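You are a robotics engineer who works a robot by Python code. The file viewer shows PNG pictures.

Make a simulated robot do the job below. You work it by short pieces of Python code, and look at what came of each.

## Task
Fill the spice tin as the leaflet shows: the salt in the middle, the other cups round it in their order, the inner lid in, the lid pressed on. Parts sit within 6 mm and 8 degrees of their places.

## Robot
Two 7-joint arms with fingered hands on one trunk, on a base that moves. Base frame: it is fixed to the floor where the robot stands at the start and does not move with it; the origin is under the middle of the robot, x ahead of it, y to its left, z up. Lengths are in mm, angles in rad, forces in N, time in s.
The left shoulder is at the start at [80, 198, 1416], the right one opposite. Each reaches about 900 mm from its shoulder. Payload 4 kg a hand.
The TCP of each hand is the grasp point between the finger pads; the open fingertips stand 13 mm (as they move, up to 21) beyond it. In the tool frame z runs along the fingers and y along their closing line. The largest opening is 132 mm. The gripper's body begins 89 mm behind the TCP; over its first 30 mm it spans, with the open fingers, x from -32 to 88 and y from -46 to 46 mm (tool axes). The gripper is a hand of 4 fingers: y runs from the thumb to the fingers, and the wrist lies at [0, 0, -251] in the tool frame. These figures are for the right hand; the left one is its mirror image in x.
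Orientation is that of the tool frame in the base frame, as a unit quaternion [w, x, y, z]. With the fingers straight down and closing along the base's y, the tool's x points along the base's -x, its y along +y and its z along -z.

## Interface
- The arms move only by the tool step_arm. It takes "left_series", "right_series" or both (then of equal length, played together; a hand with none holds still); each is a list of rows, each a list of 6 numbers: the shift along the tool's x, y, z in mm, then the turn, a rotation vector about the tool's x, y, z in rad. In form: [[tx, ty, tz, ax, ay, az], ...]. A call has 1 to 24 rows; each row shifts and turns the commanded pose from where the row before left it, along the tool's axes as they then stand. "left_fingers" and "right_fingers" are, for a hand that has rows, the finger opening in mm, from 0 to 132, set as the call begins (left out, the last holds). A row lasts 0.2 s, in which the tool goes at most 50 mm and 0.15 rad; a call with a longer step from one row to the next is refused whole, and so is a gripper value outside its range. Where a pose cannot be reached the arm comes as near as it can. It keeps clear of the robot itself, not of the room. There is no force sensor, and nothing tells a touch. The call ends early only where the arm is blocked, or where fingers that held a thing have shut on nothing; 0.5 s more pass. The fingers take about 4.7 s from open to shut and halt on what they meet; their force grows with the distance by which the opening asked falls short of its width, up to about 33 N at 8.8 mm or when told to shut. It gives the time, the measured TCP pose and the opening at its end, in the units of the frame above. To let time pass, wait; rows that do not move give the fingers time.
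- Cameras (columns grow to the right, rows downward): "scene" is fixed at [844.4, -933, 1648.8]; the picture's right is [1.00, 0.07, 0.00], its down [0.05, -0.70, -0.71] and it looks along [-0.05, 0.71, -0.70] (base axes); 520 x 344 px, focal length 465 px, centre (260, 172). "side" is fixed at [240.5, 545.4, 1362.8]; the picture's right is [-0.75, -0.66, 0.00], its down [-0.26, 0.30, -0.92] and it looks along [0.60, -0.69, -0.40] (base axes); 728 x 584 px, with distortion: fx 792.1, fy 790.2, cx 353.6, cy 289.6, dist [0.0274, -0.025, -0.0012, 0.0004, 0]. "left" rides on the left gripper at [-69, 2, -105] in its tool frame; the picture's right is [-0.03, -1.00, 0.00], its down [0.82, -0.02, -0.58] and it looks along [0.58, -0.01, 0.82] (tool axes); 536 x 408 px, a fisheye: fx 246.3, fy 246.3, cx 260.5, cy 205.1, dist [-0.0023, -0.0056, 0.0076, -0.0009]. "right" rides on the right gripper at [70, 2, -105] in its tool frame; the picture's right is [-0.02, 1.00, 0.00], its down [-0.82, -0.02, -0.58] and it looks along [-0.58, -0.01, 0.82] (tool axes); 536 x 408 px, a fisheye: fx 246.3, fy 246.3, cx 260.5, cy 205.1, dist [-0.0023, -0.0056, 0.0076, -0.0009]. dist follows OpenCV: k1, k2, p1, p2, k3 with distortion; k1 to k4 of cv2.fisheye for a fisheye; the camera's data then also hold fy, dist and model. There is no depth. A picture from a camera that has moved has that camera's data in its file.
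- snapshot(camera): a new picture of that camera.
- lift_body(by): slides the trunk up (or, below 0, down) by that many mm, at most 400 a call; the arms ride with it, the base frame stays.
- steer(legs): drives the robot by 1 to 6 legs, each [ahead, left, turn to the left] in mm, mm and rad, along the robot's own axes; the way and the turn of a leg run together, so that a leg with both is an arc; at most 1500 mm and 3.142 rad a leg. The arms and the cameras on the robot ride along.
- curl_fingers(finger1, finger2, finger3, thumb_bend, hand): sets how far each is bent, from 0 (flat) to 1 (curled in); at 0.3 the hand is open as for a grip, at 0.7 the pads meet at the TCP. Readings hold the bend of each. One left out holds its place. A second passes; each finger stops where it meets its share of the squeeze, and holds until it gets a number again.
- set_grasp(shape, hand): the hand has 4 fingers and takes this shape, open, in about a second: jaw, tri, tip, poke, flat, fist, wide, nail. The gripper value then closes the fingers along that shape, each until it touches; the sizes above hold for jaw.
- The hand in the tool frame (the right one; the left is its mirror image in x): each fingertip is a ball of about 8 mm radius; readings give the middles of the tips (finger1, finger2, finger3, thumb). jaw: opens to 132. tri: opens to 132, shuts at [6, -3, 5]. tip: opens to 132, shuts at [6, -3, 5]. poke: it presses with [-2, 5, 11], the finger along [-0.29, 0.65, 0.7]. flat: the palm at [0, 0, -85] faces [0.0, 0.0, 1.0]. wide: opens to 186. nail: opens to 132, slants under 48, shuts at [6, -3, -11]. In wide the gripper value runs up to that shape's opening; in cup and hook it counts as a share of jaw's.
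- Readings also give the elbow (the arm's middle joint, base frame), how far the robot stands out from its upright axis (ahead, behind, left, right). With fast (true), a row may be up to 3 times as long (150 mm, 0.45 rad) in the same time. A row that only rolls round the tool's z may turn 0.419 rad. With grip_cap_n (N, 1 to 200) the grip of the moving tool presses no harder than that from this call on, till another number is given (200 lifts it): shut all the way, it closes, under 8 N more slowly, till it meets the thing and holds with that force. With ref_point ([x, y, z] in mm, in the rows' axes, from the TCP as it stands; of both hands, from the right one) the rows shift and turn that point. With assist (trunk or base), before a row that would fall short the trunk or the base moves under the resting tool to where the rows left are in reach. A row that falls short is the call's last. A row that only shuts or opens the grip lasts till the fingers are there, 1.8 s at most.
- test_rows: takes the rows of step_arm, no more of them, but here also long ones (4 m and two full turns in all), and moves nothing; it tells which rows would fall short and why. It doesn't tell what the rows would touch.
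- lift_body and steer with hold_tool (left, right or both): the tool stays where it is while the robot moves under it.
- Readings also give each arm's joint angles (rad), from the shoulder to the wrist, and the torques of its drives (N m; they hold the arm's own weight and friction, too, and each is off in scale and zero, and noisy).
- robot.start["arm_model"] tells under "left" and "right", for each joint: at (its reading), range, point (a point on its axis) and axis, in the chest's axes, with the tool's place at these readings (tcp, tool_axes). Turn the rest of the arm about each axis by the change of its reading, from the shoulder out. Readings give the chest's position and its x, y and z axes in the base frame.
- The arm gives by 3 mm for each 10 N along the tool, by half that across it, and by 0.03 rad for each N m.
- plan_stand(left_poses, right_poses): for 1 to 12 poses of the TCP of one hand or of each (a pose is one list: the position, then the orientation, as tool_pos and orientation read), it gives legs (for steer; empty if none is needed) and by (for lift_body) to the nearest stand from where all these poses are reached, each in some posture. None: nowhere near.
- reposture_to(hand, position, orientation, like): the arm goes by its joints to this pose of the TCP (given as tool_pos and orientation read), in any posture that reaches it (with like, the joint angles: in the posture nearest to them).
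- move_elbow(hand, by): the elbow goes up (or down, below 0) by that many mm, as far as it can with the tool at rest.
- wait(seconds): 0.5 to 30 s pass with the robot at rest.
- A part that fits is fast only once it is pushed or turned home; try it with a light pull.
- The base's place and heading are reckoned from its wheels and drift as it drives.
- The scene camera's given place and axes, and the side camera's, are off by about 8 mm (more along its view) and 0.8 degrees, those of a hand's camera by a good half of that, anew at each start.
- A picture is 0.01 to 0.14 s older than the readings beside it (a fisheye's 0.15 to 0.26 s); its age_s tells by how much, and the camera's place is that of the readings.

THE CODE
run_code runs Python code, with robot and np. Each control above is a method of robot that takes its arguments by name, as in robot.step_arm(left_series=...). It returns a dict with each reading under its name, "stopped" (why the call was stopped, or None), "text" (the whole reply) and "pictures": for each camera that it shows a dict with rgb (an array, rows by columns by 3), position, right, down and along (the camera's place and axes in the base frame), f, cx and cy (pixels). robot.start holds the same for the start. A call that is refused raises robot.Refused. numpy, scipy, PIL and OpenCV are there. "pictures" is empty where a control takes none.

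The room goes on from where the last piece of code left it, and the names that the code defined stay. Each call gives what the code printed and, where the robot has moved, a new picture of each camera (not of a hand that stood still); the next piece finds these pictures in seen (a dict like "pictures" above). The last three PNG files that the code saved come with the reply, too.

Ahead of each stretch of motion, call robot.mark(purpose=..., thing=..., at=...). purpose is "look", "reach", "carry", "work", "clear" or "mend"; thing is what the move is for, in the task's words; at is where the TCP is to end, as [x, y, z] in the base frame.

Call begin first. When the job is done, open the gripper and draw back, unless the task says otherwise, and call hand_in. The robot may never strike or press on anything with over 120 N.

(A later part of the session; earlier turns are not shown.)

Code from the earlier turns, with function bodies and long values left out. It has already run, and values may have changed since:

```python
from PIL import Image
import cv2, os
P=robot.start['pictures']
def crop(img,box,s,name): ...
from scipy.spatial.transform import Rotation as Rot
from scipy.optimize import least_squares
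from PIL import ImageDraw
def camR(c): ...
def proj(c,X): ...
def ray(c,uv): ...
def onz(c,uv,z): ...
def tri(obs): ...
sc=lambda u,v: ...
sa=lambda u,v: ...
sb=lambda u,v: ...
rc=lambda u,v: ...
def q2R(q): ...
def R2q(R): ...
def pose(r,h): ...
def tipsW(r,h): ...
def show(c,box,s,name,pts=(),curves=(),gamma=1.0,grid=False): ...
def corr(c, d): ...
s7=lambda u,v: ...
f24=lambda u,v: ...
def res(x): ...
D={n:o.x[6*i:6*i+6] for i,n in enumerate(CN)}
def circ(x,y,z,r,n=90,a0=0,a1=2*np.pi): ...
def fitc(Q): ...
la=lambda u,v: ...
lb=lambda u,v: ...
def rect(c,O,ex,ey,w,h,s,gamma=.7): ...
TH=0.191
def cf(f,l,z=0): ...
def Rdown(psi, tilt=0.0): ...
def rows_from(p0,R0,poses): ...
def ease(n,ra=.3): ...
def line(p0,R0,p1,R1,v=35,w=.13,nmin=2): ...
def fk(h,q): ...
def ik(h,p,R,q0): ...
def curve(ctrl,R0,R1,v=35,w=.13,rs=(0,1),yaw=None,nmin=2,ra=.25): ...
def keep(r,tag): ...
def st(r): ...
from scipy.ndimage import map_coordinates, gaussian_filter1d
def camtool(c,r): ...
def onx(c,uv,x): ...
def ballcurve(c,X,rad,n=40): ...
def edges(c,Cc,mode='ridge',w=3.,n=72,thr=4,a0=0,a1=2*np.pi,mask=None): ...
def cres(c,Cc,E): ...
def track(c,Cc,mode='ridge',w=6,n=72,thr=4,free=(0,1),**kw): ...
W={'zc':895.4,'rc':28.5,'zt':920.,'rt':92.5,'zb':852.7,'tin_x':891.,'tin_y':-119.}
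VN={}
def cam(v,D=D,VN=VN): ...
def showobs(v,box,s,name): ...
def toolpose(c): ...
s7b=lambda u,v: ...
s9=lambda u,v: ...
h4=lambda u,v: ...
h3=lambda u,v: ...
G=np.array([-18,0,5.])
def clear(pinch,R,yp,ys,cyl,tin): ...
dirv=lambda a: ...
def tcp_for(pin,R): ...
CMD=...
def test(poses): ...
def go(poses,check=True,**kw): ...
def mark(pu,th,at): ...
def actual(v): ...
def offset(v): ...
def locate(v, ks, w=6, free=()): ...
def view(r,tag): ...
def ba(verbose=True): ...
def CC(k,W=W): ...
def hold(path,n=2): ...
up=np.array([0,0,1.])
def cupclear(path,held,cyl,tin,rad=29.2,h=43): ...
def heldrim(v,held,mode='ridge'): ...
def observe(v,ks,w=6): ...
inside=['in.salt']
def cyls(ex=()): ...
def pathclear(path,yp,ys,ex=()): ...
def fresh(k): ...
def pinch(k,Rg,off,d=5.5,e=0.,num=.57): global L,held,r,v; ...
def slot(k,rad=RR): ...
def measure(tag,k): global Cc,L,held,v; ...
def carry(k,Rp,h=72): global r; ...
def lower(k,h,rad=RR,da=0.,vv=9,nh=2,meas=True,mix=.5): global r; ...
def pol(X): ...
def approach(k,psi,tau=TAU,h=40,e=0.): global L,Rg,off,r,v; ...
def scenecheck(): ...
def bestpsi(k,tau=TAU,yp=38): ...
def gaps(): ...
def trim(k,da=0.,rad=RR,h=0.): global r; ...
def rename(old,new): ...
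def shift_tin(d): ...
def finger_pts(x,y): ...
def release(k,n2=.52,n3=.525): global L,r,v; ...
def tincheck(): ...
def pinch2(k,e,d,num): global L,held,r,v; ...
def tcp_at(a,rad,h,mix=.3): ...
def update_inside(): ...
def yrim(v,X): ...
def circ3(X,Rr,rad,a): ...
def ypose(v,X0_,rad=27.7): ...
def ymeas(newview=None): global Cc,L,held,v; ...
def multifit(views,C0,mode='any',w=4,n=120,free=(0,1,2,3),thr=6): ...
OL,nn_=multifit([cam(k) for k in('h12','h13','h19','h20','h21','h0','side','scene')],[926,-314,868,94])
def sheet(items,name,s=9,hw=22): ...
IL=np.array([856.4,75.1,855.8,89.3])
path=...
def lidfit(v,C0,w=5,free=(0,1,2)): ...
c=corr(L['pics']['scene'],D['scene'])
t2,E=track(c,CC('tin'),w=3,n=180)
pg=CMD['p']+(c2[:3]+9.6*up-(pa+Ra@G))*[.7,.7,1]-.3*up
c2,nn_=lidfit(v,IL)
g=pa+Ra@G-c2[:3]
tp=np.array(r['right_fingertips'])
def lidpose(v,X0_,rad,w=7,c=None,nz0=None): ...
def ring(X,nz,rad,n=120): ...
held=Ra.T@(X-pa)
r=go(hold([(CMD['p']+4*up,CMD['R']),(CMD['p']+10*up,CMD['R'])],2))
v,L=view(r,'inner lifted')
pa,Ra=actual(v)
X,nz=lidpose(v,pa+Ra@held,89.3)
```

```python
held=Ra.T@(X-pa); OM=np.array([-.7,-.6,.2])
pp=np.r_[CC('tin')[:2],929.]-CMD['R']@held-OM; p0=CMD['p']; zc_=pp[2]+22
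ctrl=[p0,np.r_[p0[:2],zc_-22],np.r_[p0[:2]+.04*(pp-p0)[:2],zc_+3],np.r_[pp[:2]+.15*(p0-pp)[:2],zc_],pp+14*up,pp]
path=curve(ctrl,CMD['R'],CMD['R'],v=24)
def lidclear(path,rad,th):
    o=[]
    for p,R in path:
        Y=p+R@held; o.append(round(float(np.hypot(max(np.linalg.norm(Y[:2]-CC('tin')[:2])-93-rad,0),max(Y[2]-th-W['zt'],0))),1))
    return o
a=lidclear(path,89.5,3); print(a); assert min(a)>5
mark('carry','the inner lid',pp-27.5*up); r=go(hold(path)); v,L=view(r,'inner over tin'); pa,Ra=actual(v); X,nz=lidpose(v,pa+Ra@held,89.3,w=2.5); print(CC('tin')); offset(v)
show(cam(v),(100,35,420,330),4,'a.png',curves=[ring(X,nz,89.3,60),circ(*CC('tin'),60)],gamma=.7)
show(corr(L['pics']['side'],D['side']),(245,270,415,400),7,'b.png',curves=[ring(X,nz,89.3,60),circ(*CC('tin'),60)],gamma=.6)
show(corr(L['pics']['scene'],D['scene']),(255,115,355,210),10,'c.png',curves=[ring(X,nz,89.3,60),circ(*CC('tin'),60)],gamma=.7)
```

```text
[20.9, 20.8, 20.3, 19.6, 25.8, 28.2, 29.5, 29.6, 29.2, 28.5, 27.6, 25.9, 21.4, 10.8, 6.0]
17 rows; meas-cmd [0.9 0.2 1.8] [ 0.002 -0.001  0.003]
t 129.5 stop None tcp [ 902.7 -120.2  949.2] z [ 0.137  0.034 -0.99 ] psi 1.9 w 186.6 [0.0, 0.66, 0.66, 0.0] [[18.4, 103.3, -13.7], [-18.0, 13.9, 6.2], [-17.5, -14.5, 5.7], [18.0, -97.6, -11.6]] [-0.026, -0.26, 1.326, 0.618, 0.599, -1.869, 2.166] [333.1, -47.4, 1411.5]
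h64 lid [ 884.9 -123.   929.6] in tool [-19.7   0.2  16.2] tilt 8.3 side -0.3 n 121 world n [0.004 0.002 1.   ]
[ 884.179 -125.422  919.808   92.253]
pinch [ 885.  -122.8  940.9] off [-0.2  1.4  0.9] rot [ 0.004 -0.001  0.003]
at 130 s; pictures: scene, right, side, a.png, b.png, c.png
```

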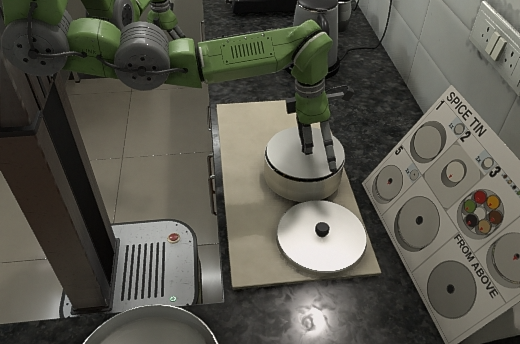

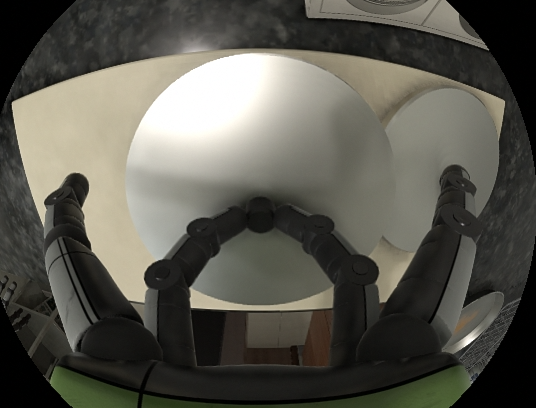

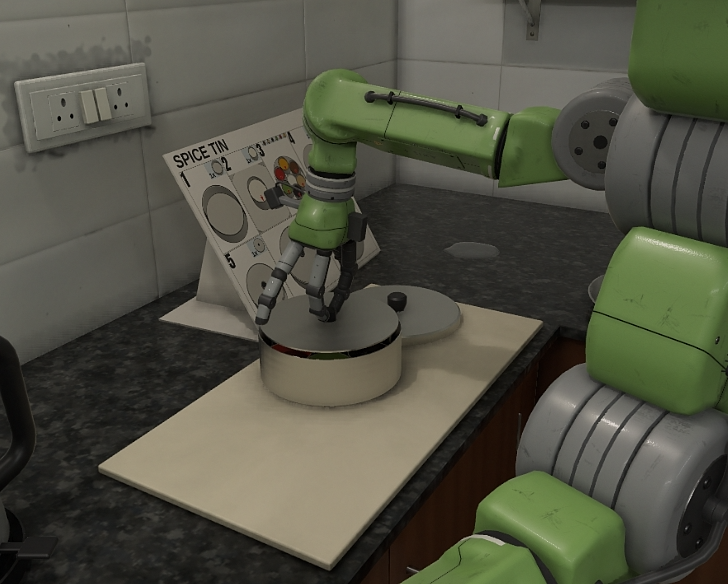

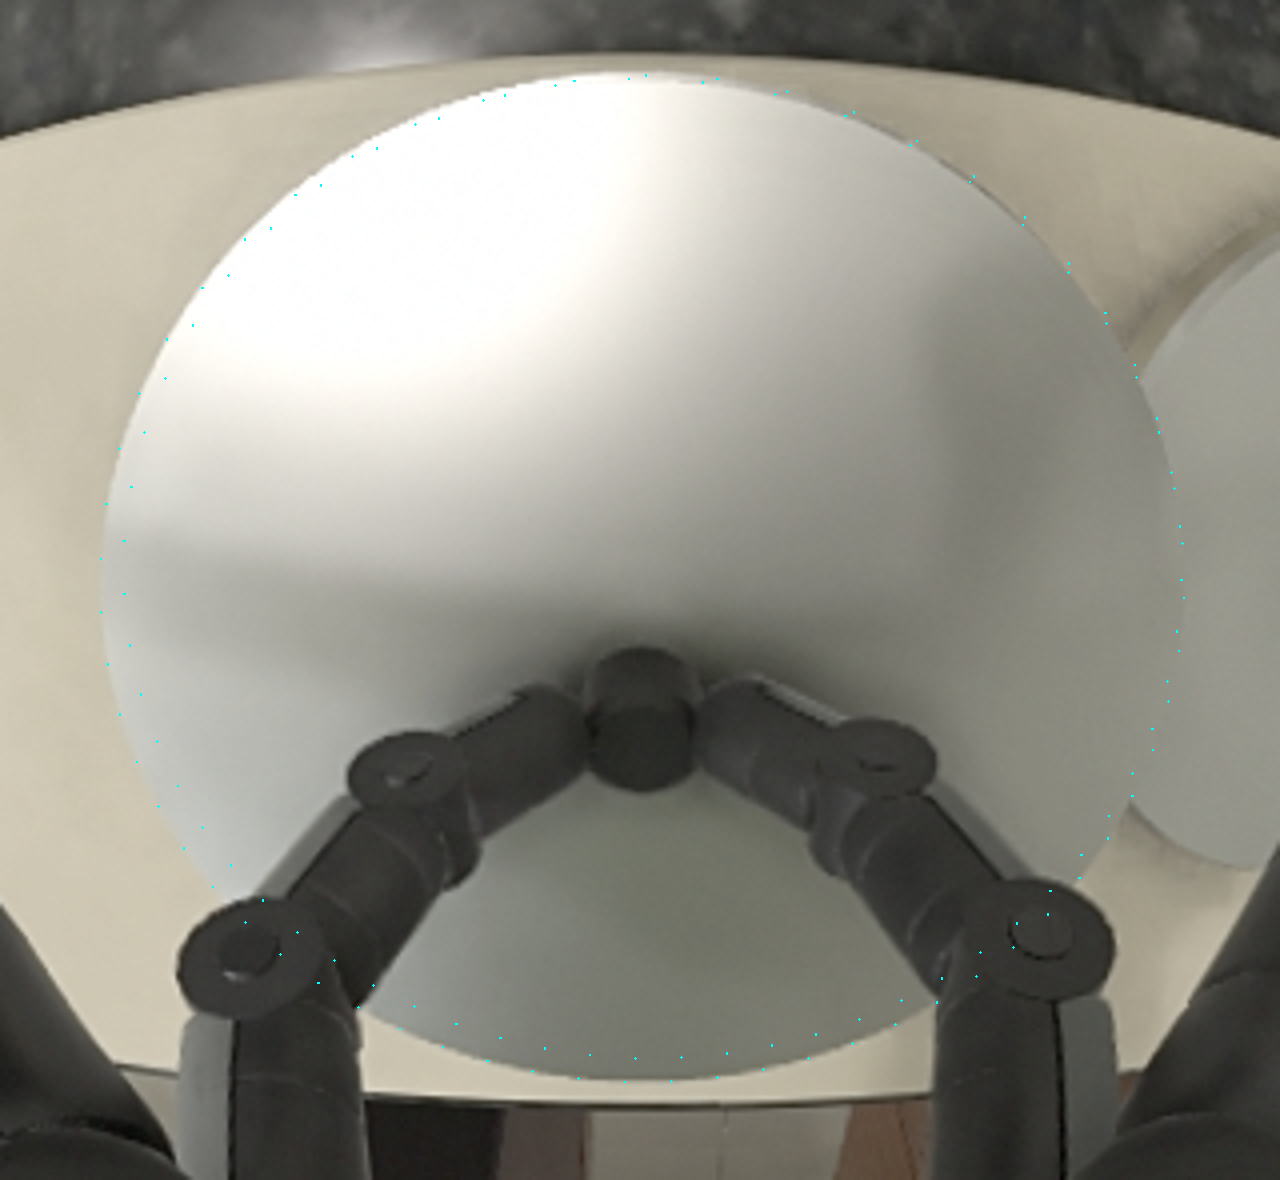

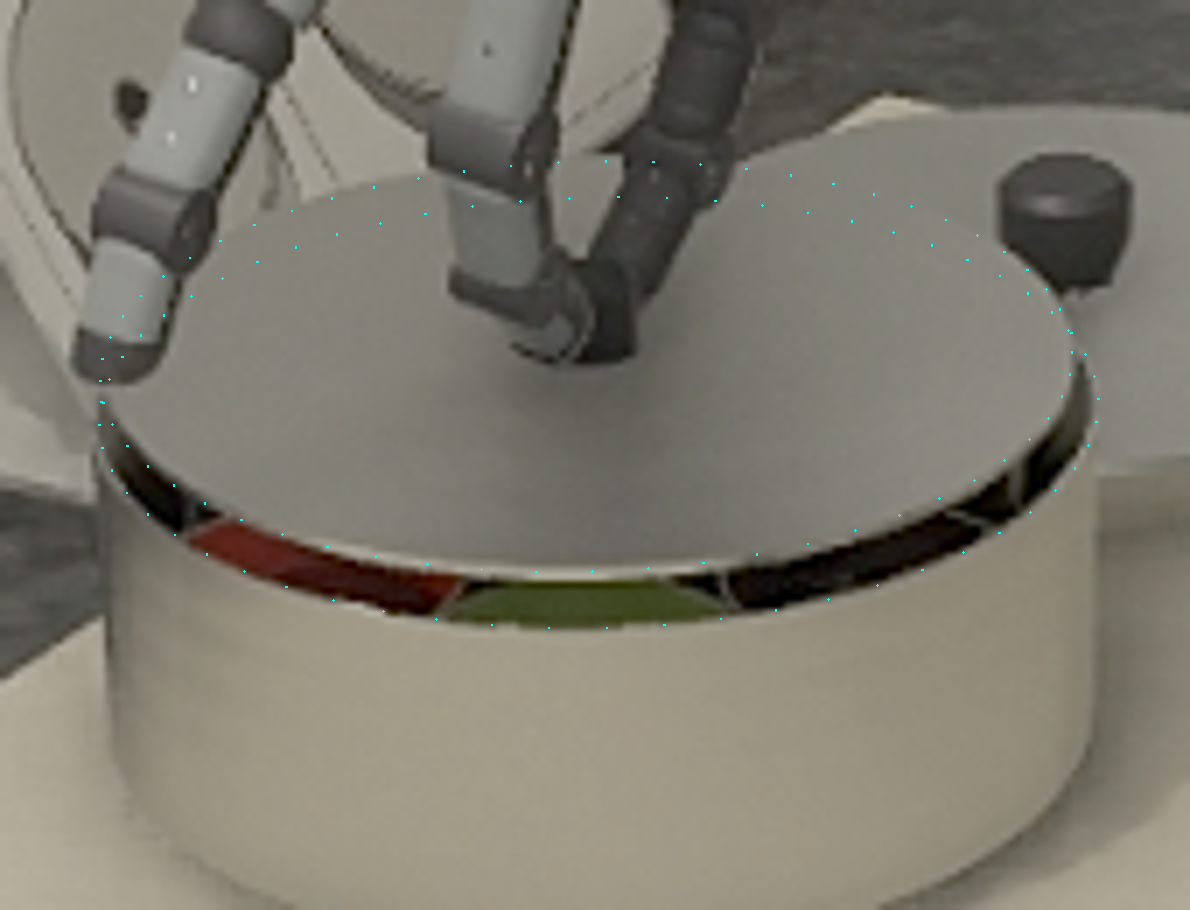

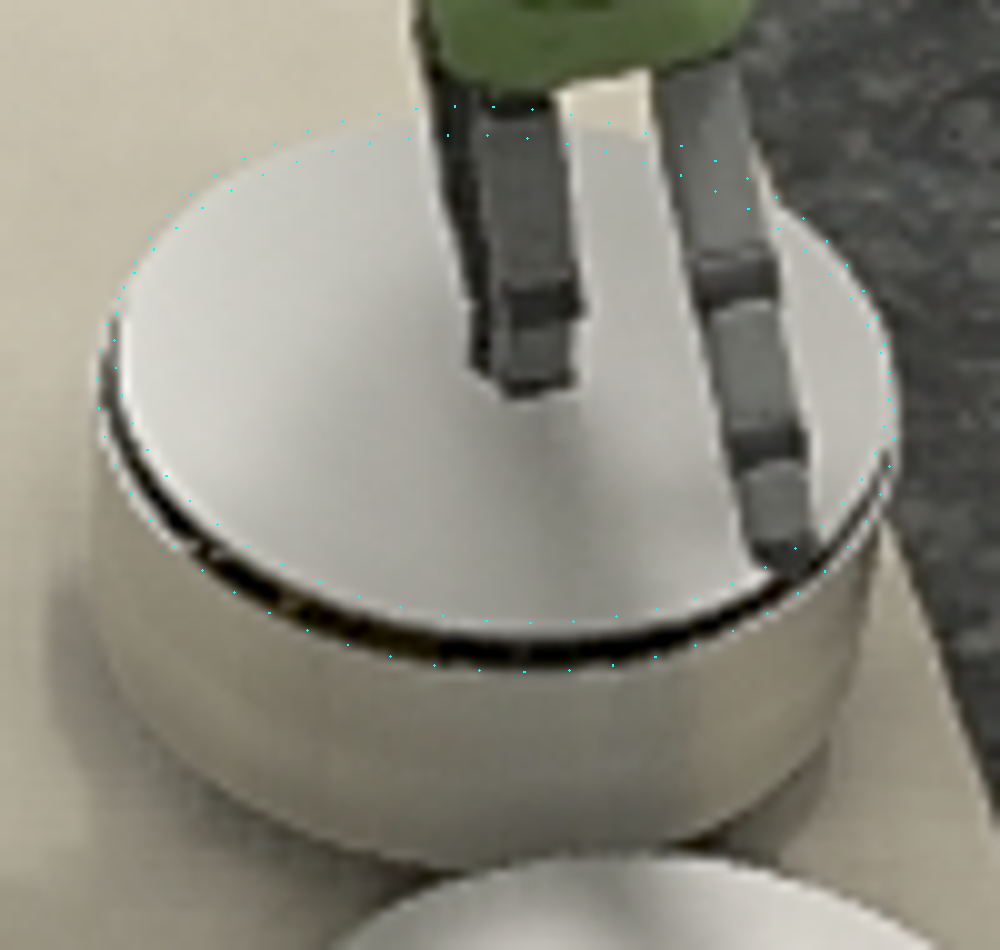

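```python
def lineobs(c,A,B,w=4,n=60,thr=15):
    t=np.linspace(.02,.98,n)[:,None]; Xs=A+t*(B-A); u=proj(c,Xs); tt=proj(c,Xs+.001*(B-A))-u; tt/=np.linalg.norm(tt,axis=1)[:,None]; nn=np.c_[tt[:,1],-tt[:,0]]
    g=c['rgb'].astype(float).mean(2); s=np.arange(-w-2,w+2.01,.125); prof=0
    for k in(-1,0,1):
        q=u[:,None,:]+s[None,:,None]*nn[:,None,:]+k*tt[:,None,:]-.5; prof=prof+map_coordinates(g,[q[...,1],q[...,0]],order=3,mode='nearest')/3
    sco=abs(np.roll(prof,-6,1)-np.roll(prof,6,1)); sco=np.where(abs(s)<=w,sco,-1); j=sco.argmax(1); ok=(sco.max(1)>thr)&(abs(s[j])<w-.1)
    return Xs[ok],(u+s[j][:,None]*nn)[ok],nn[ok]
cor={k:np.array([W[k+'_x'],W[k+'_y'],W['zb']]) for k in('c1','c2','c3','c4')}
LINES=[]
for a,b in (('c1','c3'),('c2','c4'),('c1','c2'),('c3','c4')):
    A,B=cor[a].copy(),cor[b].copy(); nrm=np.cross(B-A,up); nrm/=np.linalg.norm(nrm)
    ob=[(cam(k),lineobs(cam(k),A,B)) for k in('h54','h55','h56','h59')]
    def f(x): return np.concatenate([((proj(c,Xs+nrm*(x[0]+(x[1]-x[0])*np.linalg.norm(Xs-A,axis=1)[:,None]/np.linalg.norm(B-A)))-uv)*nn).sum(1) for c,(Xs,uv,nn) in ob])
    o=least_squares(f,[0,0],loss='cauchy',f_scale=.4); print(a,b,o.x,(abs(o.fun)<.7).sum(),len(o.fun)); LINES.append((A+nrm*o.x[0],B+nrm*o.x[1]))
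def locate_board(v):
    VN.pop(v,None); ob=[lineobs(cam(v),A,B) for A,B in LINES]
    def f(x):
        c=cam(v,D,{v:x}); return np.concatenate([x/[1.2,1.2,1,.003,.003,.003]*.5]+[((proj(c,Xs)-uv)*nn).sum(1) for Xs,uv,nn in ob])
    o=least_squares(f,np.zeros(6),loss='cauchy',f_scale=.6,x_scale=[1,1,1,.003,.003,.003]); VN[v]=o.x; print('VN',o.x,(abs(o.fun)<.7).sum(),len(o.fun))
locate_board(v); pa,Ra=actual(v); X,nz=lidpose(v,pa+Ra@held,89.3,w=2.5)
cs=[corr(L['pics'][k],D[k]) for k in('scene','side')]
print(multifit(cs,np.r_[X,89.3],w=2.5,free=(0,1,2),thr=4))
print(multifit([corr(P[k],D[k]) for k in('scene','side')],IL,w=2.5,free=(0,1,2),thr=4))
```

```text
c1 c3 [ 2.15  -2.183] 48 91
c2 c4 [ 0.183 -2.229] 173 240
c1 c2 [-4.217  1.242] 111 191
c3 c4 [11.244  1.375] 59 101
VN [ 3.248 -1.953 -0.47  -0.004  0.001 -0.001] 140 181
h64 lid [ 887.  -126.   929.4] in tool [-19.7   0.2  16.2] tilt 8.3 side -0.3 n 119 world n [0.008 0.003 1.   ]
(array([ 885.53, -125.02,  927.52,   89.3 ]), [101, 62])
(array([856.5 ,  76.42, 856.92,  89.3 ]), [59, 66])
at 130 s; pictures: none, as the robot has not moved
```

```python
pp=CMD['p']+[-1.4,-.6,-4.5]; mark('carry','the inner lid',pp-23*up)
r=go(hold([(pp,CMD['R'])],3)); v,L=view(r,'inner at rim'); pa,Ra=actual(v); X,nz=lidpose(v,pa+Ra@held,89.3,w=1.5)
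def unwrap(c,X,r0,r1,name,s=12,z=None):
    a=np.radians(np.linspace(-180,180,1440))+TH; rr=np.arange(r1,r0,-1/s); A,Rr=np.meshgrid(a,rr)
    m=(proj(c,np.c_[X[0]+(Rr*np.cos(A)).ravel(),X[1]+(Rr*np.sin(A)).ravel(),np.full(A.size,X[2])])-.5).reshape(A.shape+(2,)).astype(np.float32)
    im=Image.fromarray(cv2.remap(c['rgb'].astype(np.uint8),m[...,0],m[...,1],cv2.INTER_CUBIC)); d=ImageDraw.Draw(im)
    for x in range(0,1440,30): d.point([(x,(r1-W['rt'])*s),(x+1,(r1-W['rt'])*s)],fill='red')
    im.save(name)
unwrap(cam(v),[X[0],X[1],W['zt']],80,104,'a.png')
show(cam(v),(100,35,420,330),4,'b.png',gamma=.9)
cs=[corr(L['pics'][k],D[k]) for k in('scene','side')]; print(multifit(cs,np.r_[X,89.3],w=1.5,free=(0,1,2),thr=4))
show(cs[1],(245,270,415,400),7,'c.png',gamma=.6)
```

```text
4 rows; meas-cmd [-0.  -1.2  0.3] [ 0.002 -0.001  0.003]
t 130.4 stop None tcp [ 900.4 -122.2  943.2] z [ 0.137  0.034 -0.99 ] psi 1.9 w 186.6 [0.0, 0.66, 0.66, 0.0] [[18.4, 103.3, -13.7], [-18.0, 13.9, 6.2], [-17.5, -14.5, 5.7], [18.0, -97.6, -11.6]] [-0.026, -0.264, 1.316, 0.62, 0.592, -1.855, 2.157] [333.2, -47.5, 1411.5]
h65 lid [ 883.9 -125.2  924.6] in tool [-19.9   0.5  16.3] tilt 8.1 side -0.1 n 138 world n [ 0.002 -0.001  1.   ]
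(array([ 884.65, -125.72,  923.26,   89.3 ]), [91, 56])
at 130 s; pictures: scene, right, side, a.png, b.png, c.png
```

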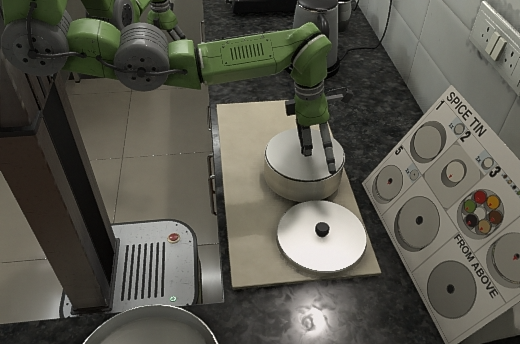

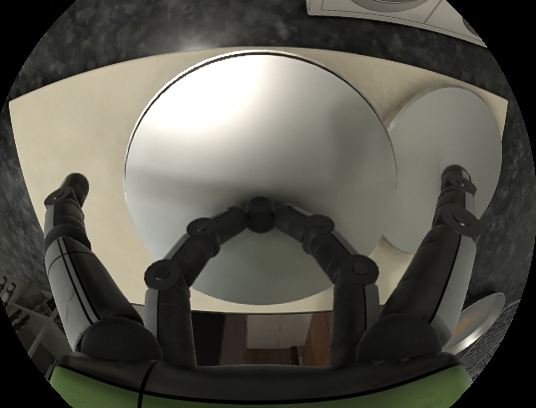

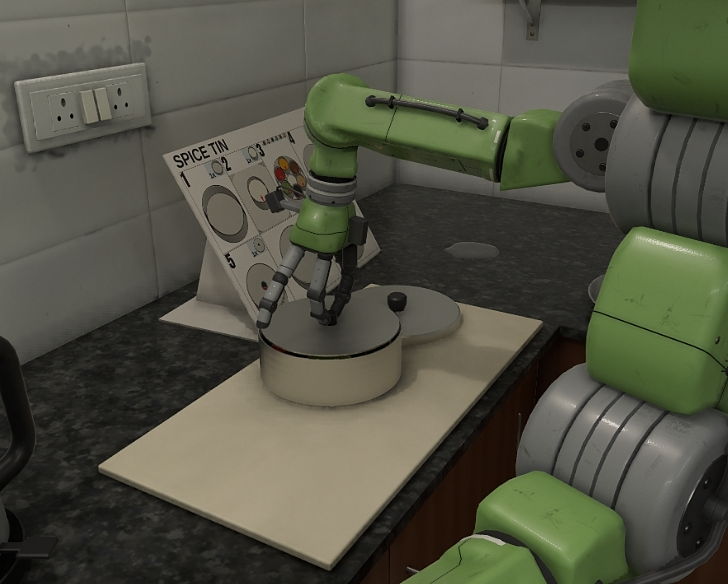

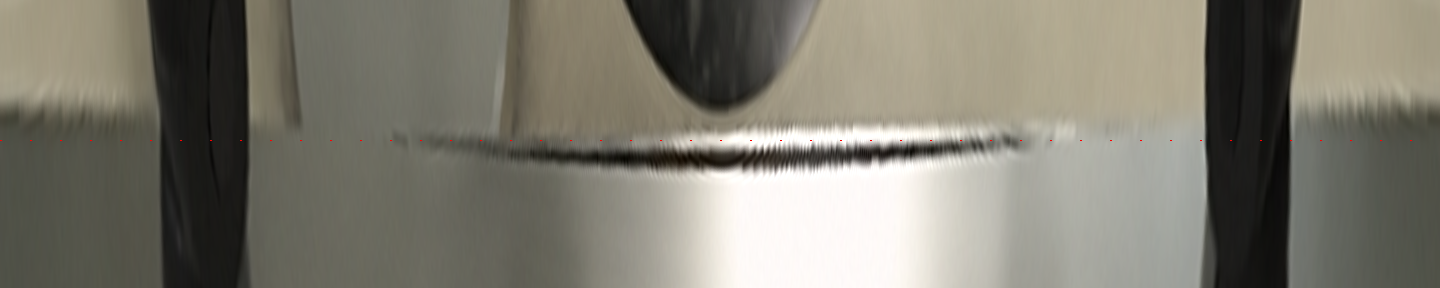

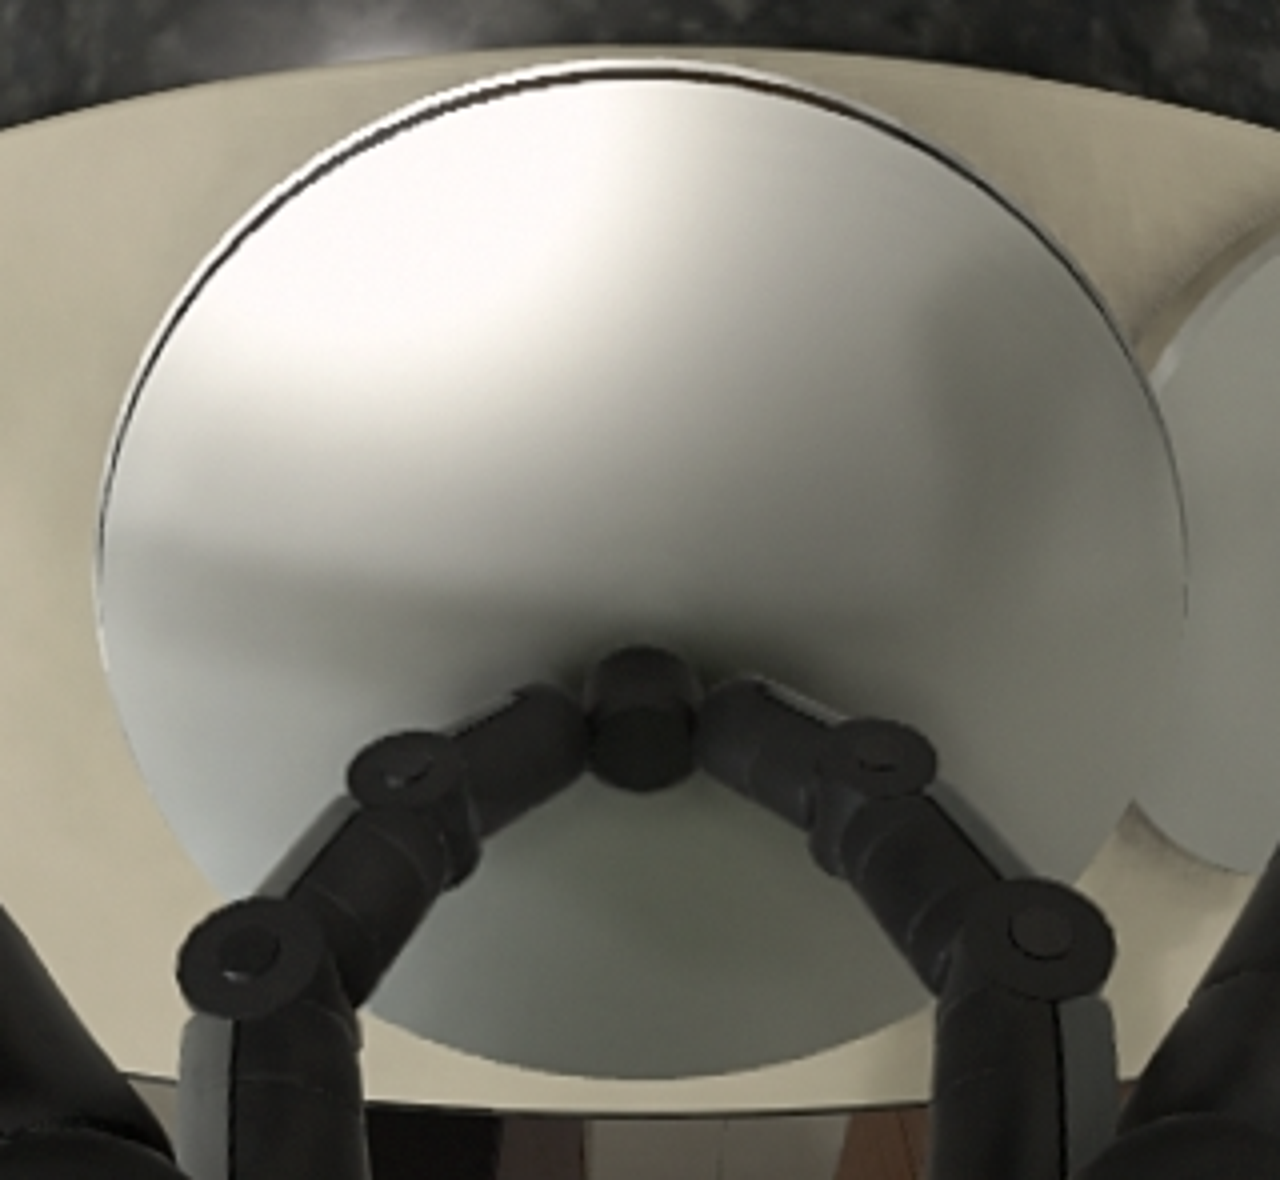

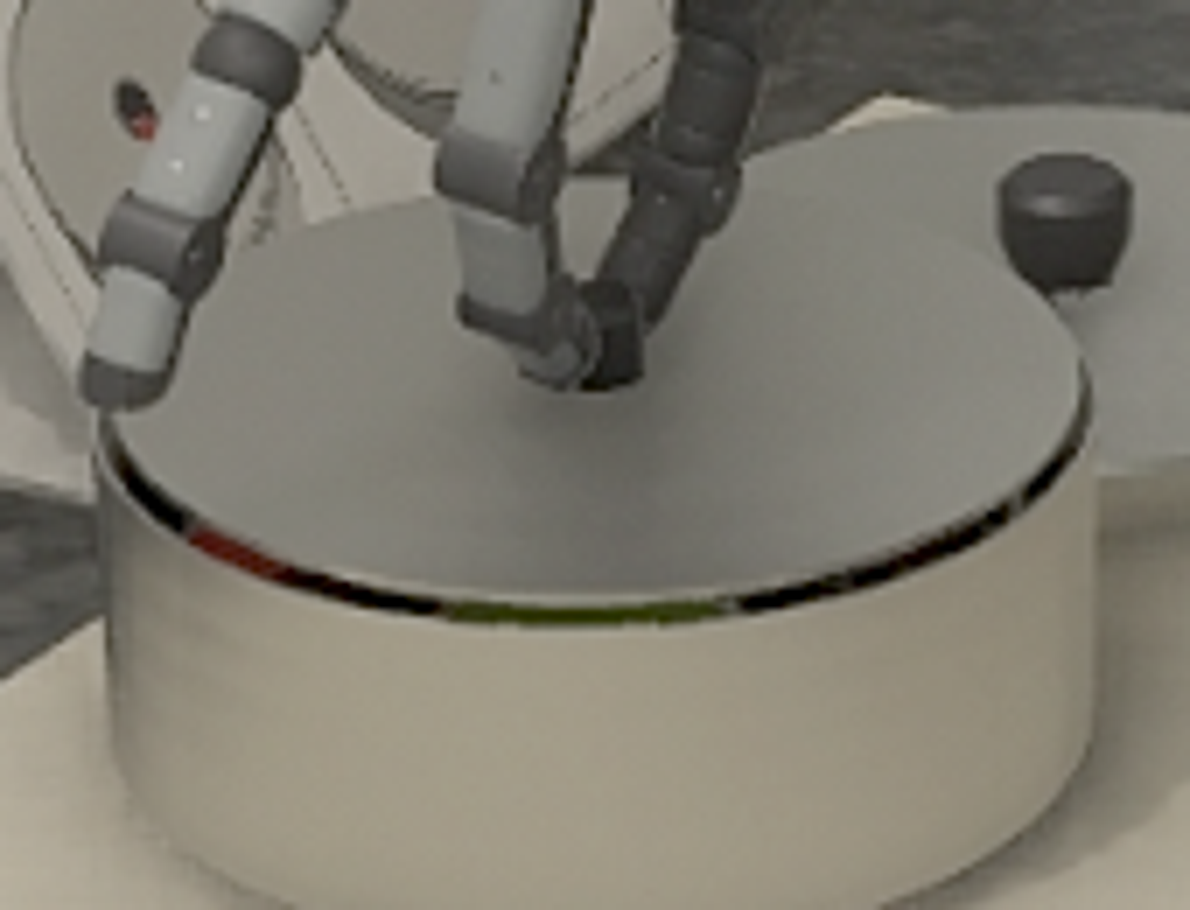

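```python
held=Ra.T@(X-pa); p0=CMD['p'].copy(); mark('carry','the inner lid',p0-22.3*up)
r=go(hold([(p0+[.2,.2,-3],CMD['R']),(p0+[.3,.2,-8],CMD['R'])],2)); v,L=view(r,'inner entering'); pa,Ra=actual(v); X,nz=lidpose(v,pa+Ra@held,89.3,w=2)
show(cam(v),(100,25,420,330),4,'a.png',gamma=.9)
assert np.linalg.norm(Ra.T@(X-pa)-held)<1.2 and nz[2]>np.cos(np.radians(1))
pp=p0+[.3,.2,-22.3]
r=go(hold(curve([CMD['p'],pp],CMD['R'],CMD['R'],v=7))); v,L=view(r,'inner down'); locate(v,['tin'],w=3); pa,Ra=actual(v); X,nz=lidpose(v,pa+Ra@held,89.3,w=2); print(pol(X))
show(cam(v),(80,25,440,345),3.5,'a.png',gamma=.9,curves=[ring(X,nz,89.3,60),circ(*CC('tin'),60)])
```

```text
4 rows; meas-cmd [-1.7 -1.4 -0.1] [ 0.002 -0.001  0.003]
t 131.3 stop None tcp [ 899.  -122.2  934.8] z [ 0.137  0.034 -0.99 ] psi 1.9 w 186.6 [0.0, 0.66, 0.66, 0.0] [[18.4, 103.3, -13.7], [-18.0, 13.9, 6.2], [-17.5, -14.5, 5.7], [18.0, -97.6, -11.6]] [-0.028, -0.26, 1.297, 0.618, 0.581, -1.833, 2.149] [333.3, -47.5, 1411.5]
h66 lid [ 883.1 -124.8  915.8] in tool [-20.    0.6  16. ] tilt 7.9 side 0.1 n 176 world n [-0.002 -0.005  1.   ]
5 rows; meas-cmd [-1.3 -1.8 -0.1] [ 0.002 -0.001  0.003]
t 132.4 stop None tcp [ 899.4 -122.6  920.5] z [ 0.137  0.034 -0.99 ] psi 1.9 w 186.6 [0.0, 0.66, 0.66, 0.0] [[18.4, 103.3, -13.7], [-18.0, 13.9, 6.2], [-17.5, -14.5, 5.7], [18.0, -97.6, -11.6]] [-0.026, -0.25, 1.26, 0.613, 0.56, -1.789, 2.126] [333.2, -47.5, 1411.5]
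h67 tin [-0.6  1.1 -0.5] n100
VN [ 1.093  0.573 -0.653  0.004  0.001 -0.   ] rms 0.23
h67 lid [ 883.7 -125.9  901.6] in tool [-20.    0.6  16.2] tilt 8.3 side 0.1 n 175 world n [ 0.001 -0.004  1.   ]
r 0.7 a 211.4
at 132 s; pictures: scene, right, side, a.png
```

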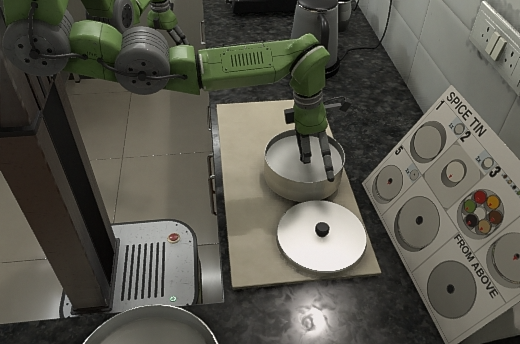

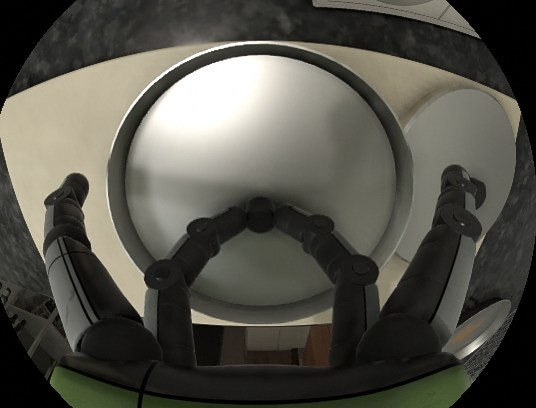

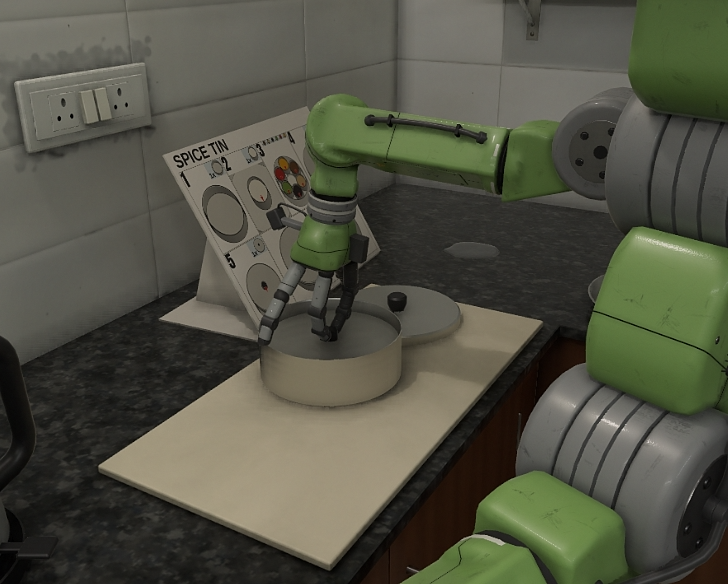

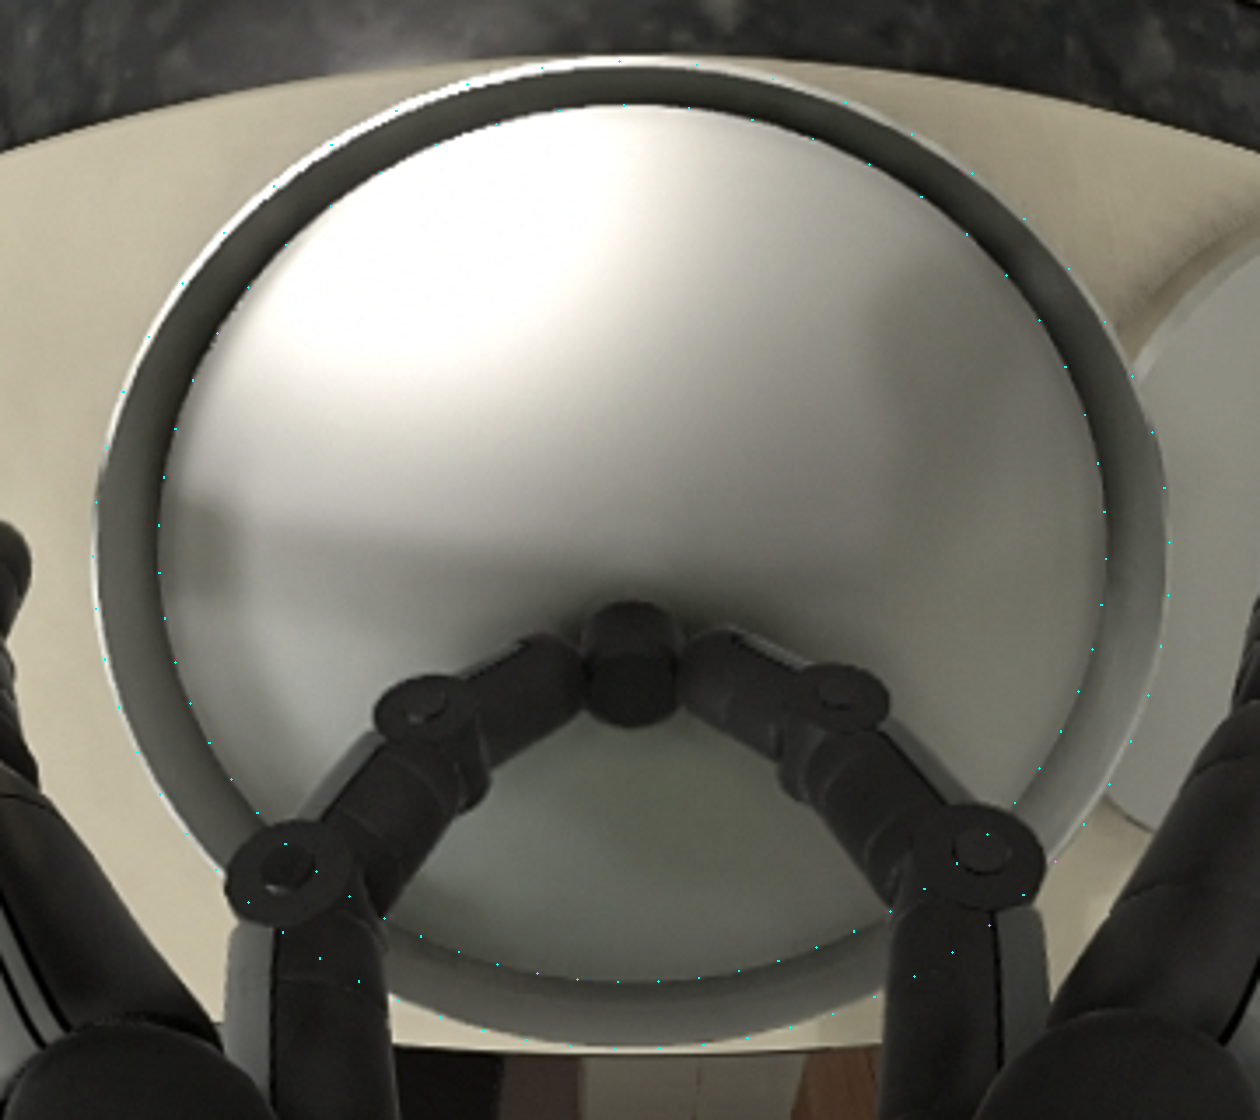

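```python
mark('clear','the inner lid',CMD['p']+45*up)
r=robot.curl_fingers(finger2=.56,finger3=.56,hand='right'); st(r)
v,L=view(r,'inner released'); locate(v,['tin'],w=4); pa,Ra=actual(v); X,nz=lidpose(v,pa+Ra@held,89.3,w=4); print(pol(X)); tincheck()
show(cam(v),(80,25,440,345),3.5,'a.png',gamma=.9,curves=[ring(X,nz,89.3,60),circ(*CC('tin'),60)])
print('lid-tin gap',np.linalg.norm(OL[:2]-CC('tin')[:2])-93-96)
for a in (2,15,30,45,60,-10):
    print(a,{k:round(float(x),1) for k,x in clear(np.r_[OL[:2],878.5],Rdown(a,8),31,102,[],CC('tin')).items()})
```

```text
t 133.3 stop None tcp [ 899.4 -122.5  921. ] z [ 0.137  0.034 -0.99 ] psi 1.9 w 186.6 [0.0, 0.56, 0.56, 0.0] [[18.4, 103.3, -13.7], [-17.4, 30.8, 5.7], [-18.1, -31.5, 5.1], [18.0, -97.6, -11.6]] [-0.026, -0.25, 1.26, 0.613, 0.562, -1.791, 2.128] [333.1, -47.5, 1411.5]
h68 tin [-0.3  1.3 -0.7] n93
VN [ 0.987  0.39  -0.638  0.     0.002  0.   ] rms 0.2
h68 lid [ 883.4 -126.   901.4] in tool [-20.    0.6  17.2] tilt 8.0 side 0.0 n 171 world n [ 0.    -0.002  1.   ]
r 0.9 a 206.5
scene tin [-0.   1.1] 119
side tin [-0.7  1.9] 52
lid-tin gap 4.009914829284924
2 {'pinch-cup': 99.0, 'pinch-tin': 40.5, 'spare-cup': 99.0, 'spare-tin': -4.6}
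15 {'pinch-cup': 99.0, 'pinch-tin': 44.4, 'spare-cup': 99.0, 'spare-tin': -8.3}
30 {'pinch-cup': 99.0, 'pinch-tin': 52.5, 'spare-cup': 99.0, 'spare-tin': -8.2}
45 {'pinch-cup': 99.0, 'pinch-tin': 63.3, 'spare-cup': 99.0, 'spare-tin': 5.6}
60 {'pinch-cup': 99.0, 'pinch-tin': 74.4, 'spare-cup': 99.0, 'spare-tin': 30.3}
-10 {'pinch-cup': 99.0, 'pinch-tin': 39.7, 'spare-cup': 99.0, 'spare-tin': 12.0}
at 133 s; pictures: scene, side, a.png
```

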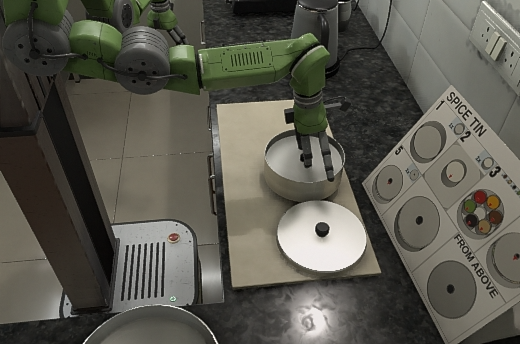

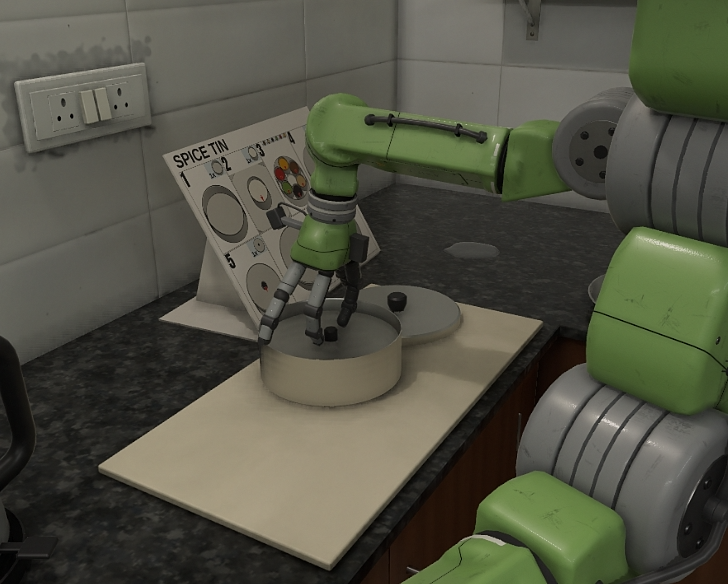

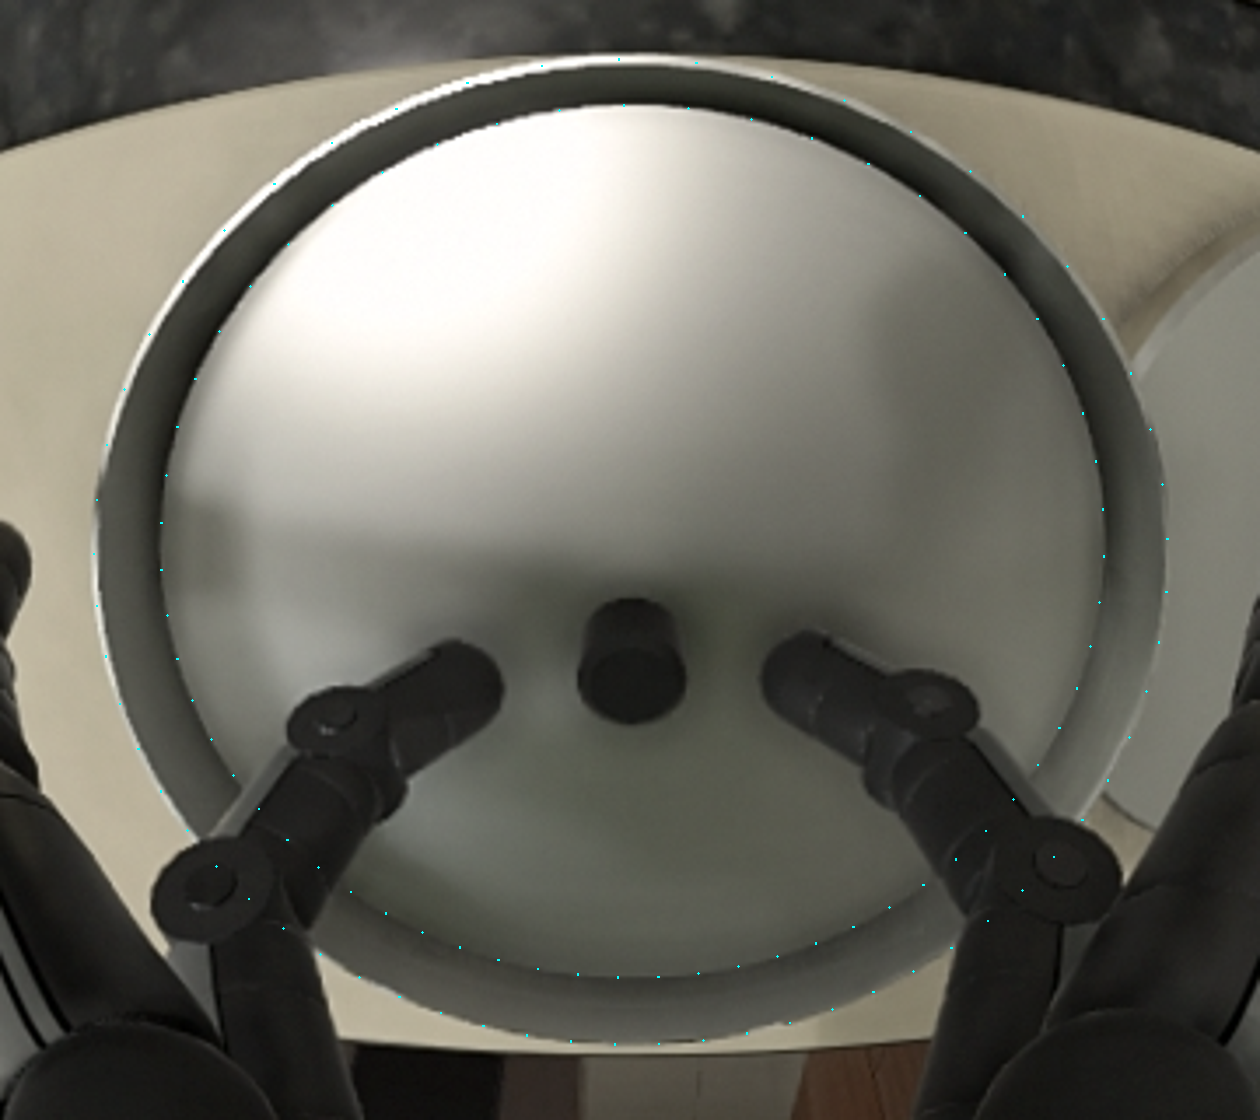

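```python
Rg=Rdown(-14,4); pg=tcp_for([OL[0],OL[1],878.8],Rg)-OM; p0=CMD['p']
path=curve([p0,p0+35*up,p0+(pg-p0)*[.15,.15,0]+50*up,pg+(p0-pg)*[.08,.08,0]+85*up,pg+60*up,pg+22*up],CMD['R'],Rg,v=34,rs=(.1,.65),ra=.22)
a=pathclear(path+[(pg,Rg)],31,102); print(a); assert min(a)>7
mark('reach','the lid',pg); r=go(hold(path)); v,L=view(r,'hover lid')
pa,Ra=actual(v); offset(v); X,nz=lidpose(v,OL[:3],93.5,w=5)
show(cam(v),(80,15,440,335),3.5,'a.png',gamma=.8,curves=[circ(*OL,90),circ(OL[0],OL[1],W['zb'],96,90),circ(OL[0],OL[1],888,13.7,24)])
```

```text
[17.9, 44.5, 39.1, 35.8, 40.5, 36.6, 50.8, 39.5, 22.2, 19.6, 19.6]
12 rows; meas-cmd [-2.9 -2.1 -0.8] [ 0.002 -0.     0.005]
t 135.8 stop None tcp [ 941.4 -316.3  906. ] z [ 0.07  -0.002 -0.998] psi 346.3 w 186.6 [0.0, 0.56, 0.56, 0.0] [[18.4, 103.3, -13.7], [-17.4, 30.8, 5.7], [-17.4, -31.3, 6.2], [18.0, -97.6, -11.6]] [0.386, 0.068, 1.033, 0.45, 0.571, -1.787, 1.988] [333.4, -47.4, 1411.0]
pinch [ 923.9 -313.5  899.4] off [-2.8 -0.2 -1.2] rot [ 0.003 -0.     0.003]
h69 lid [ 924.8 -313.5  866.3] in tool [-19.4   0.1  38.1] tilt 3.7 side -0.1 n 169 world n [-0.005 -0.001  1.   ]
at 136 s; pictures: scene, right, side, a.png
```

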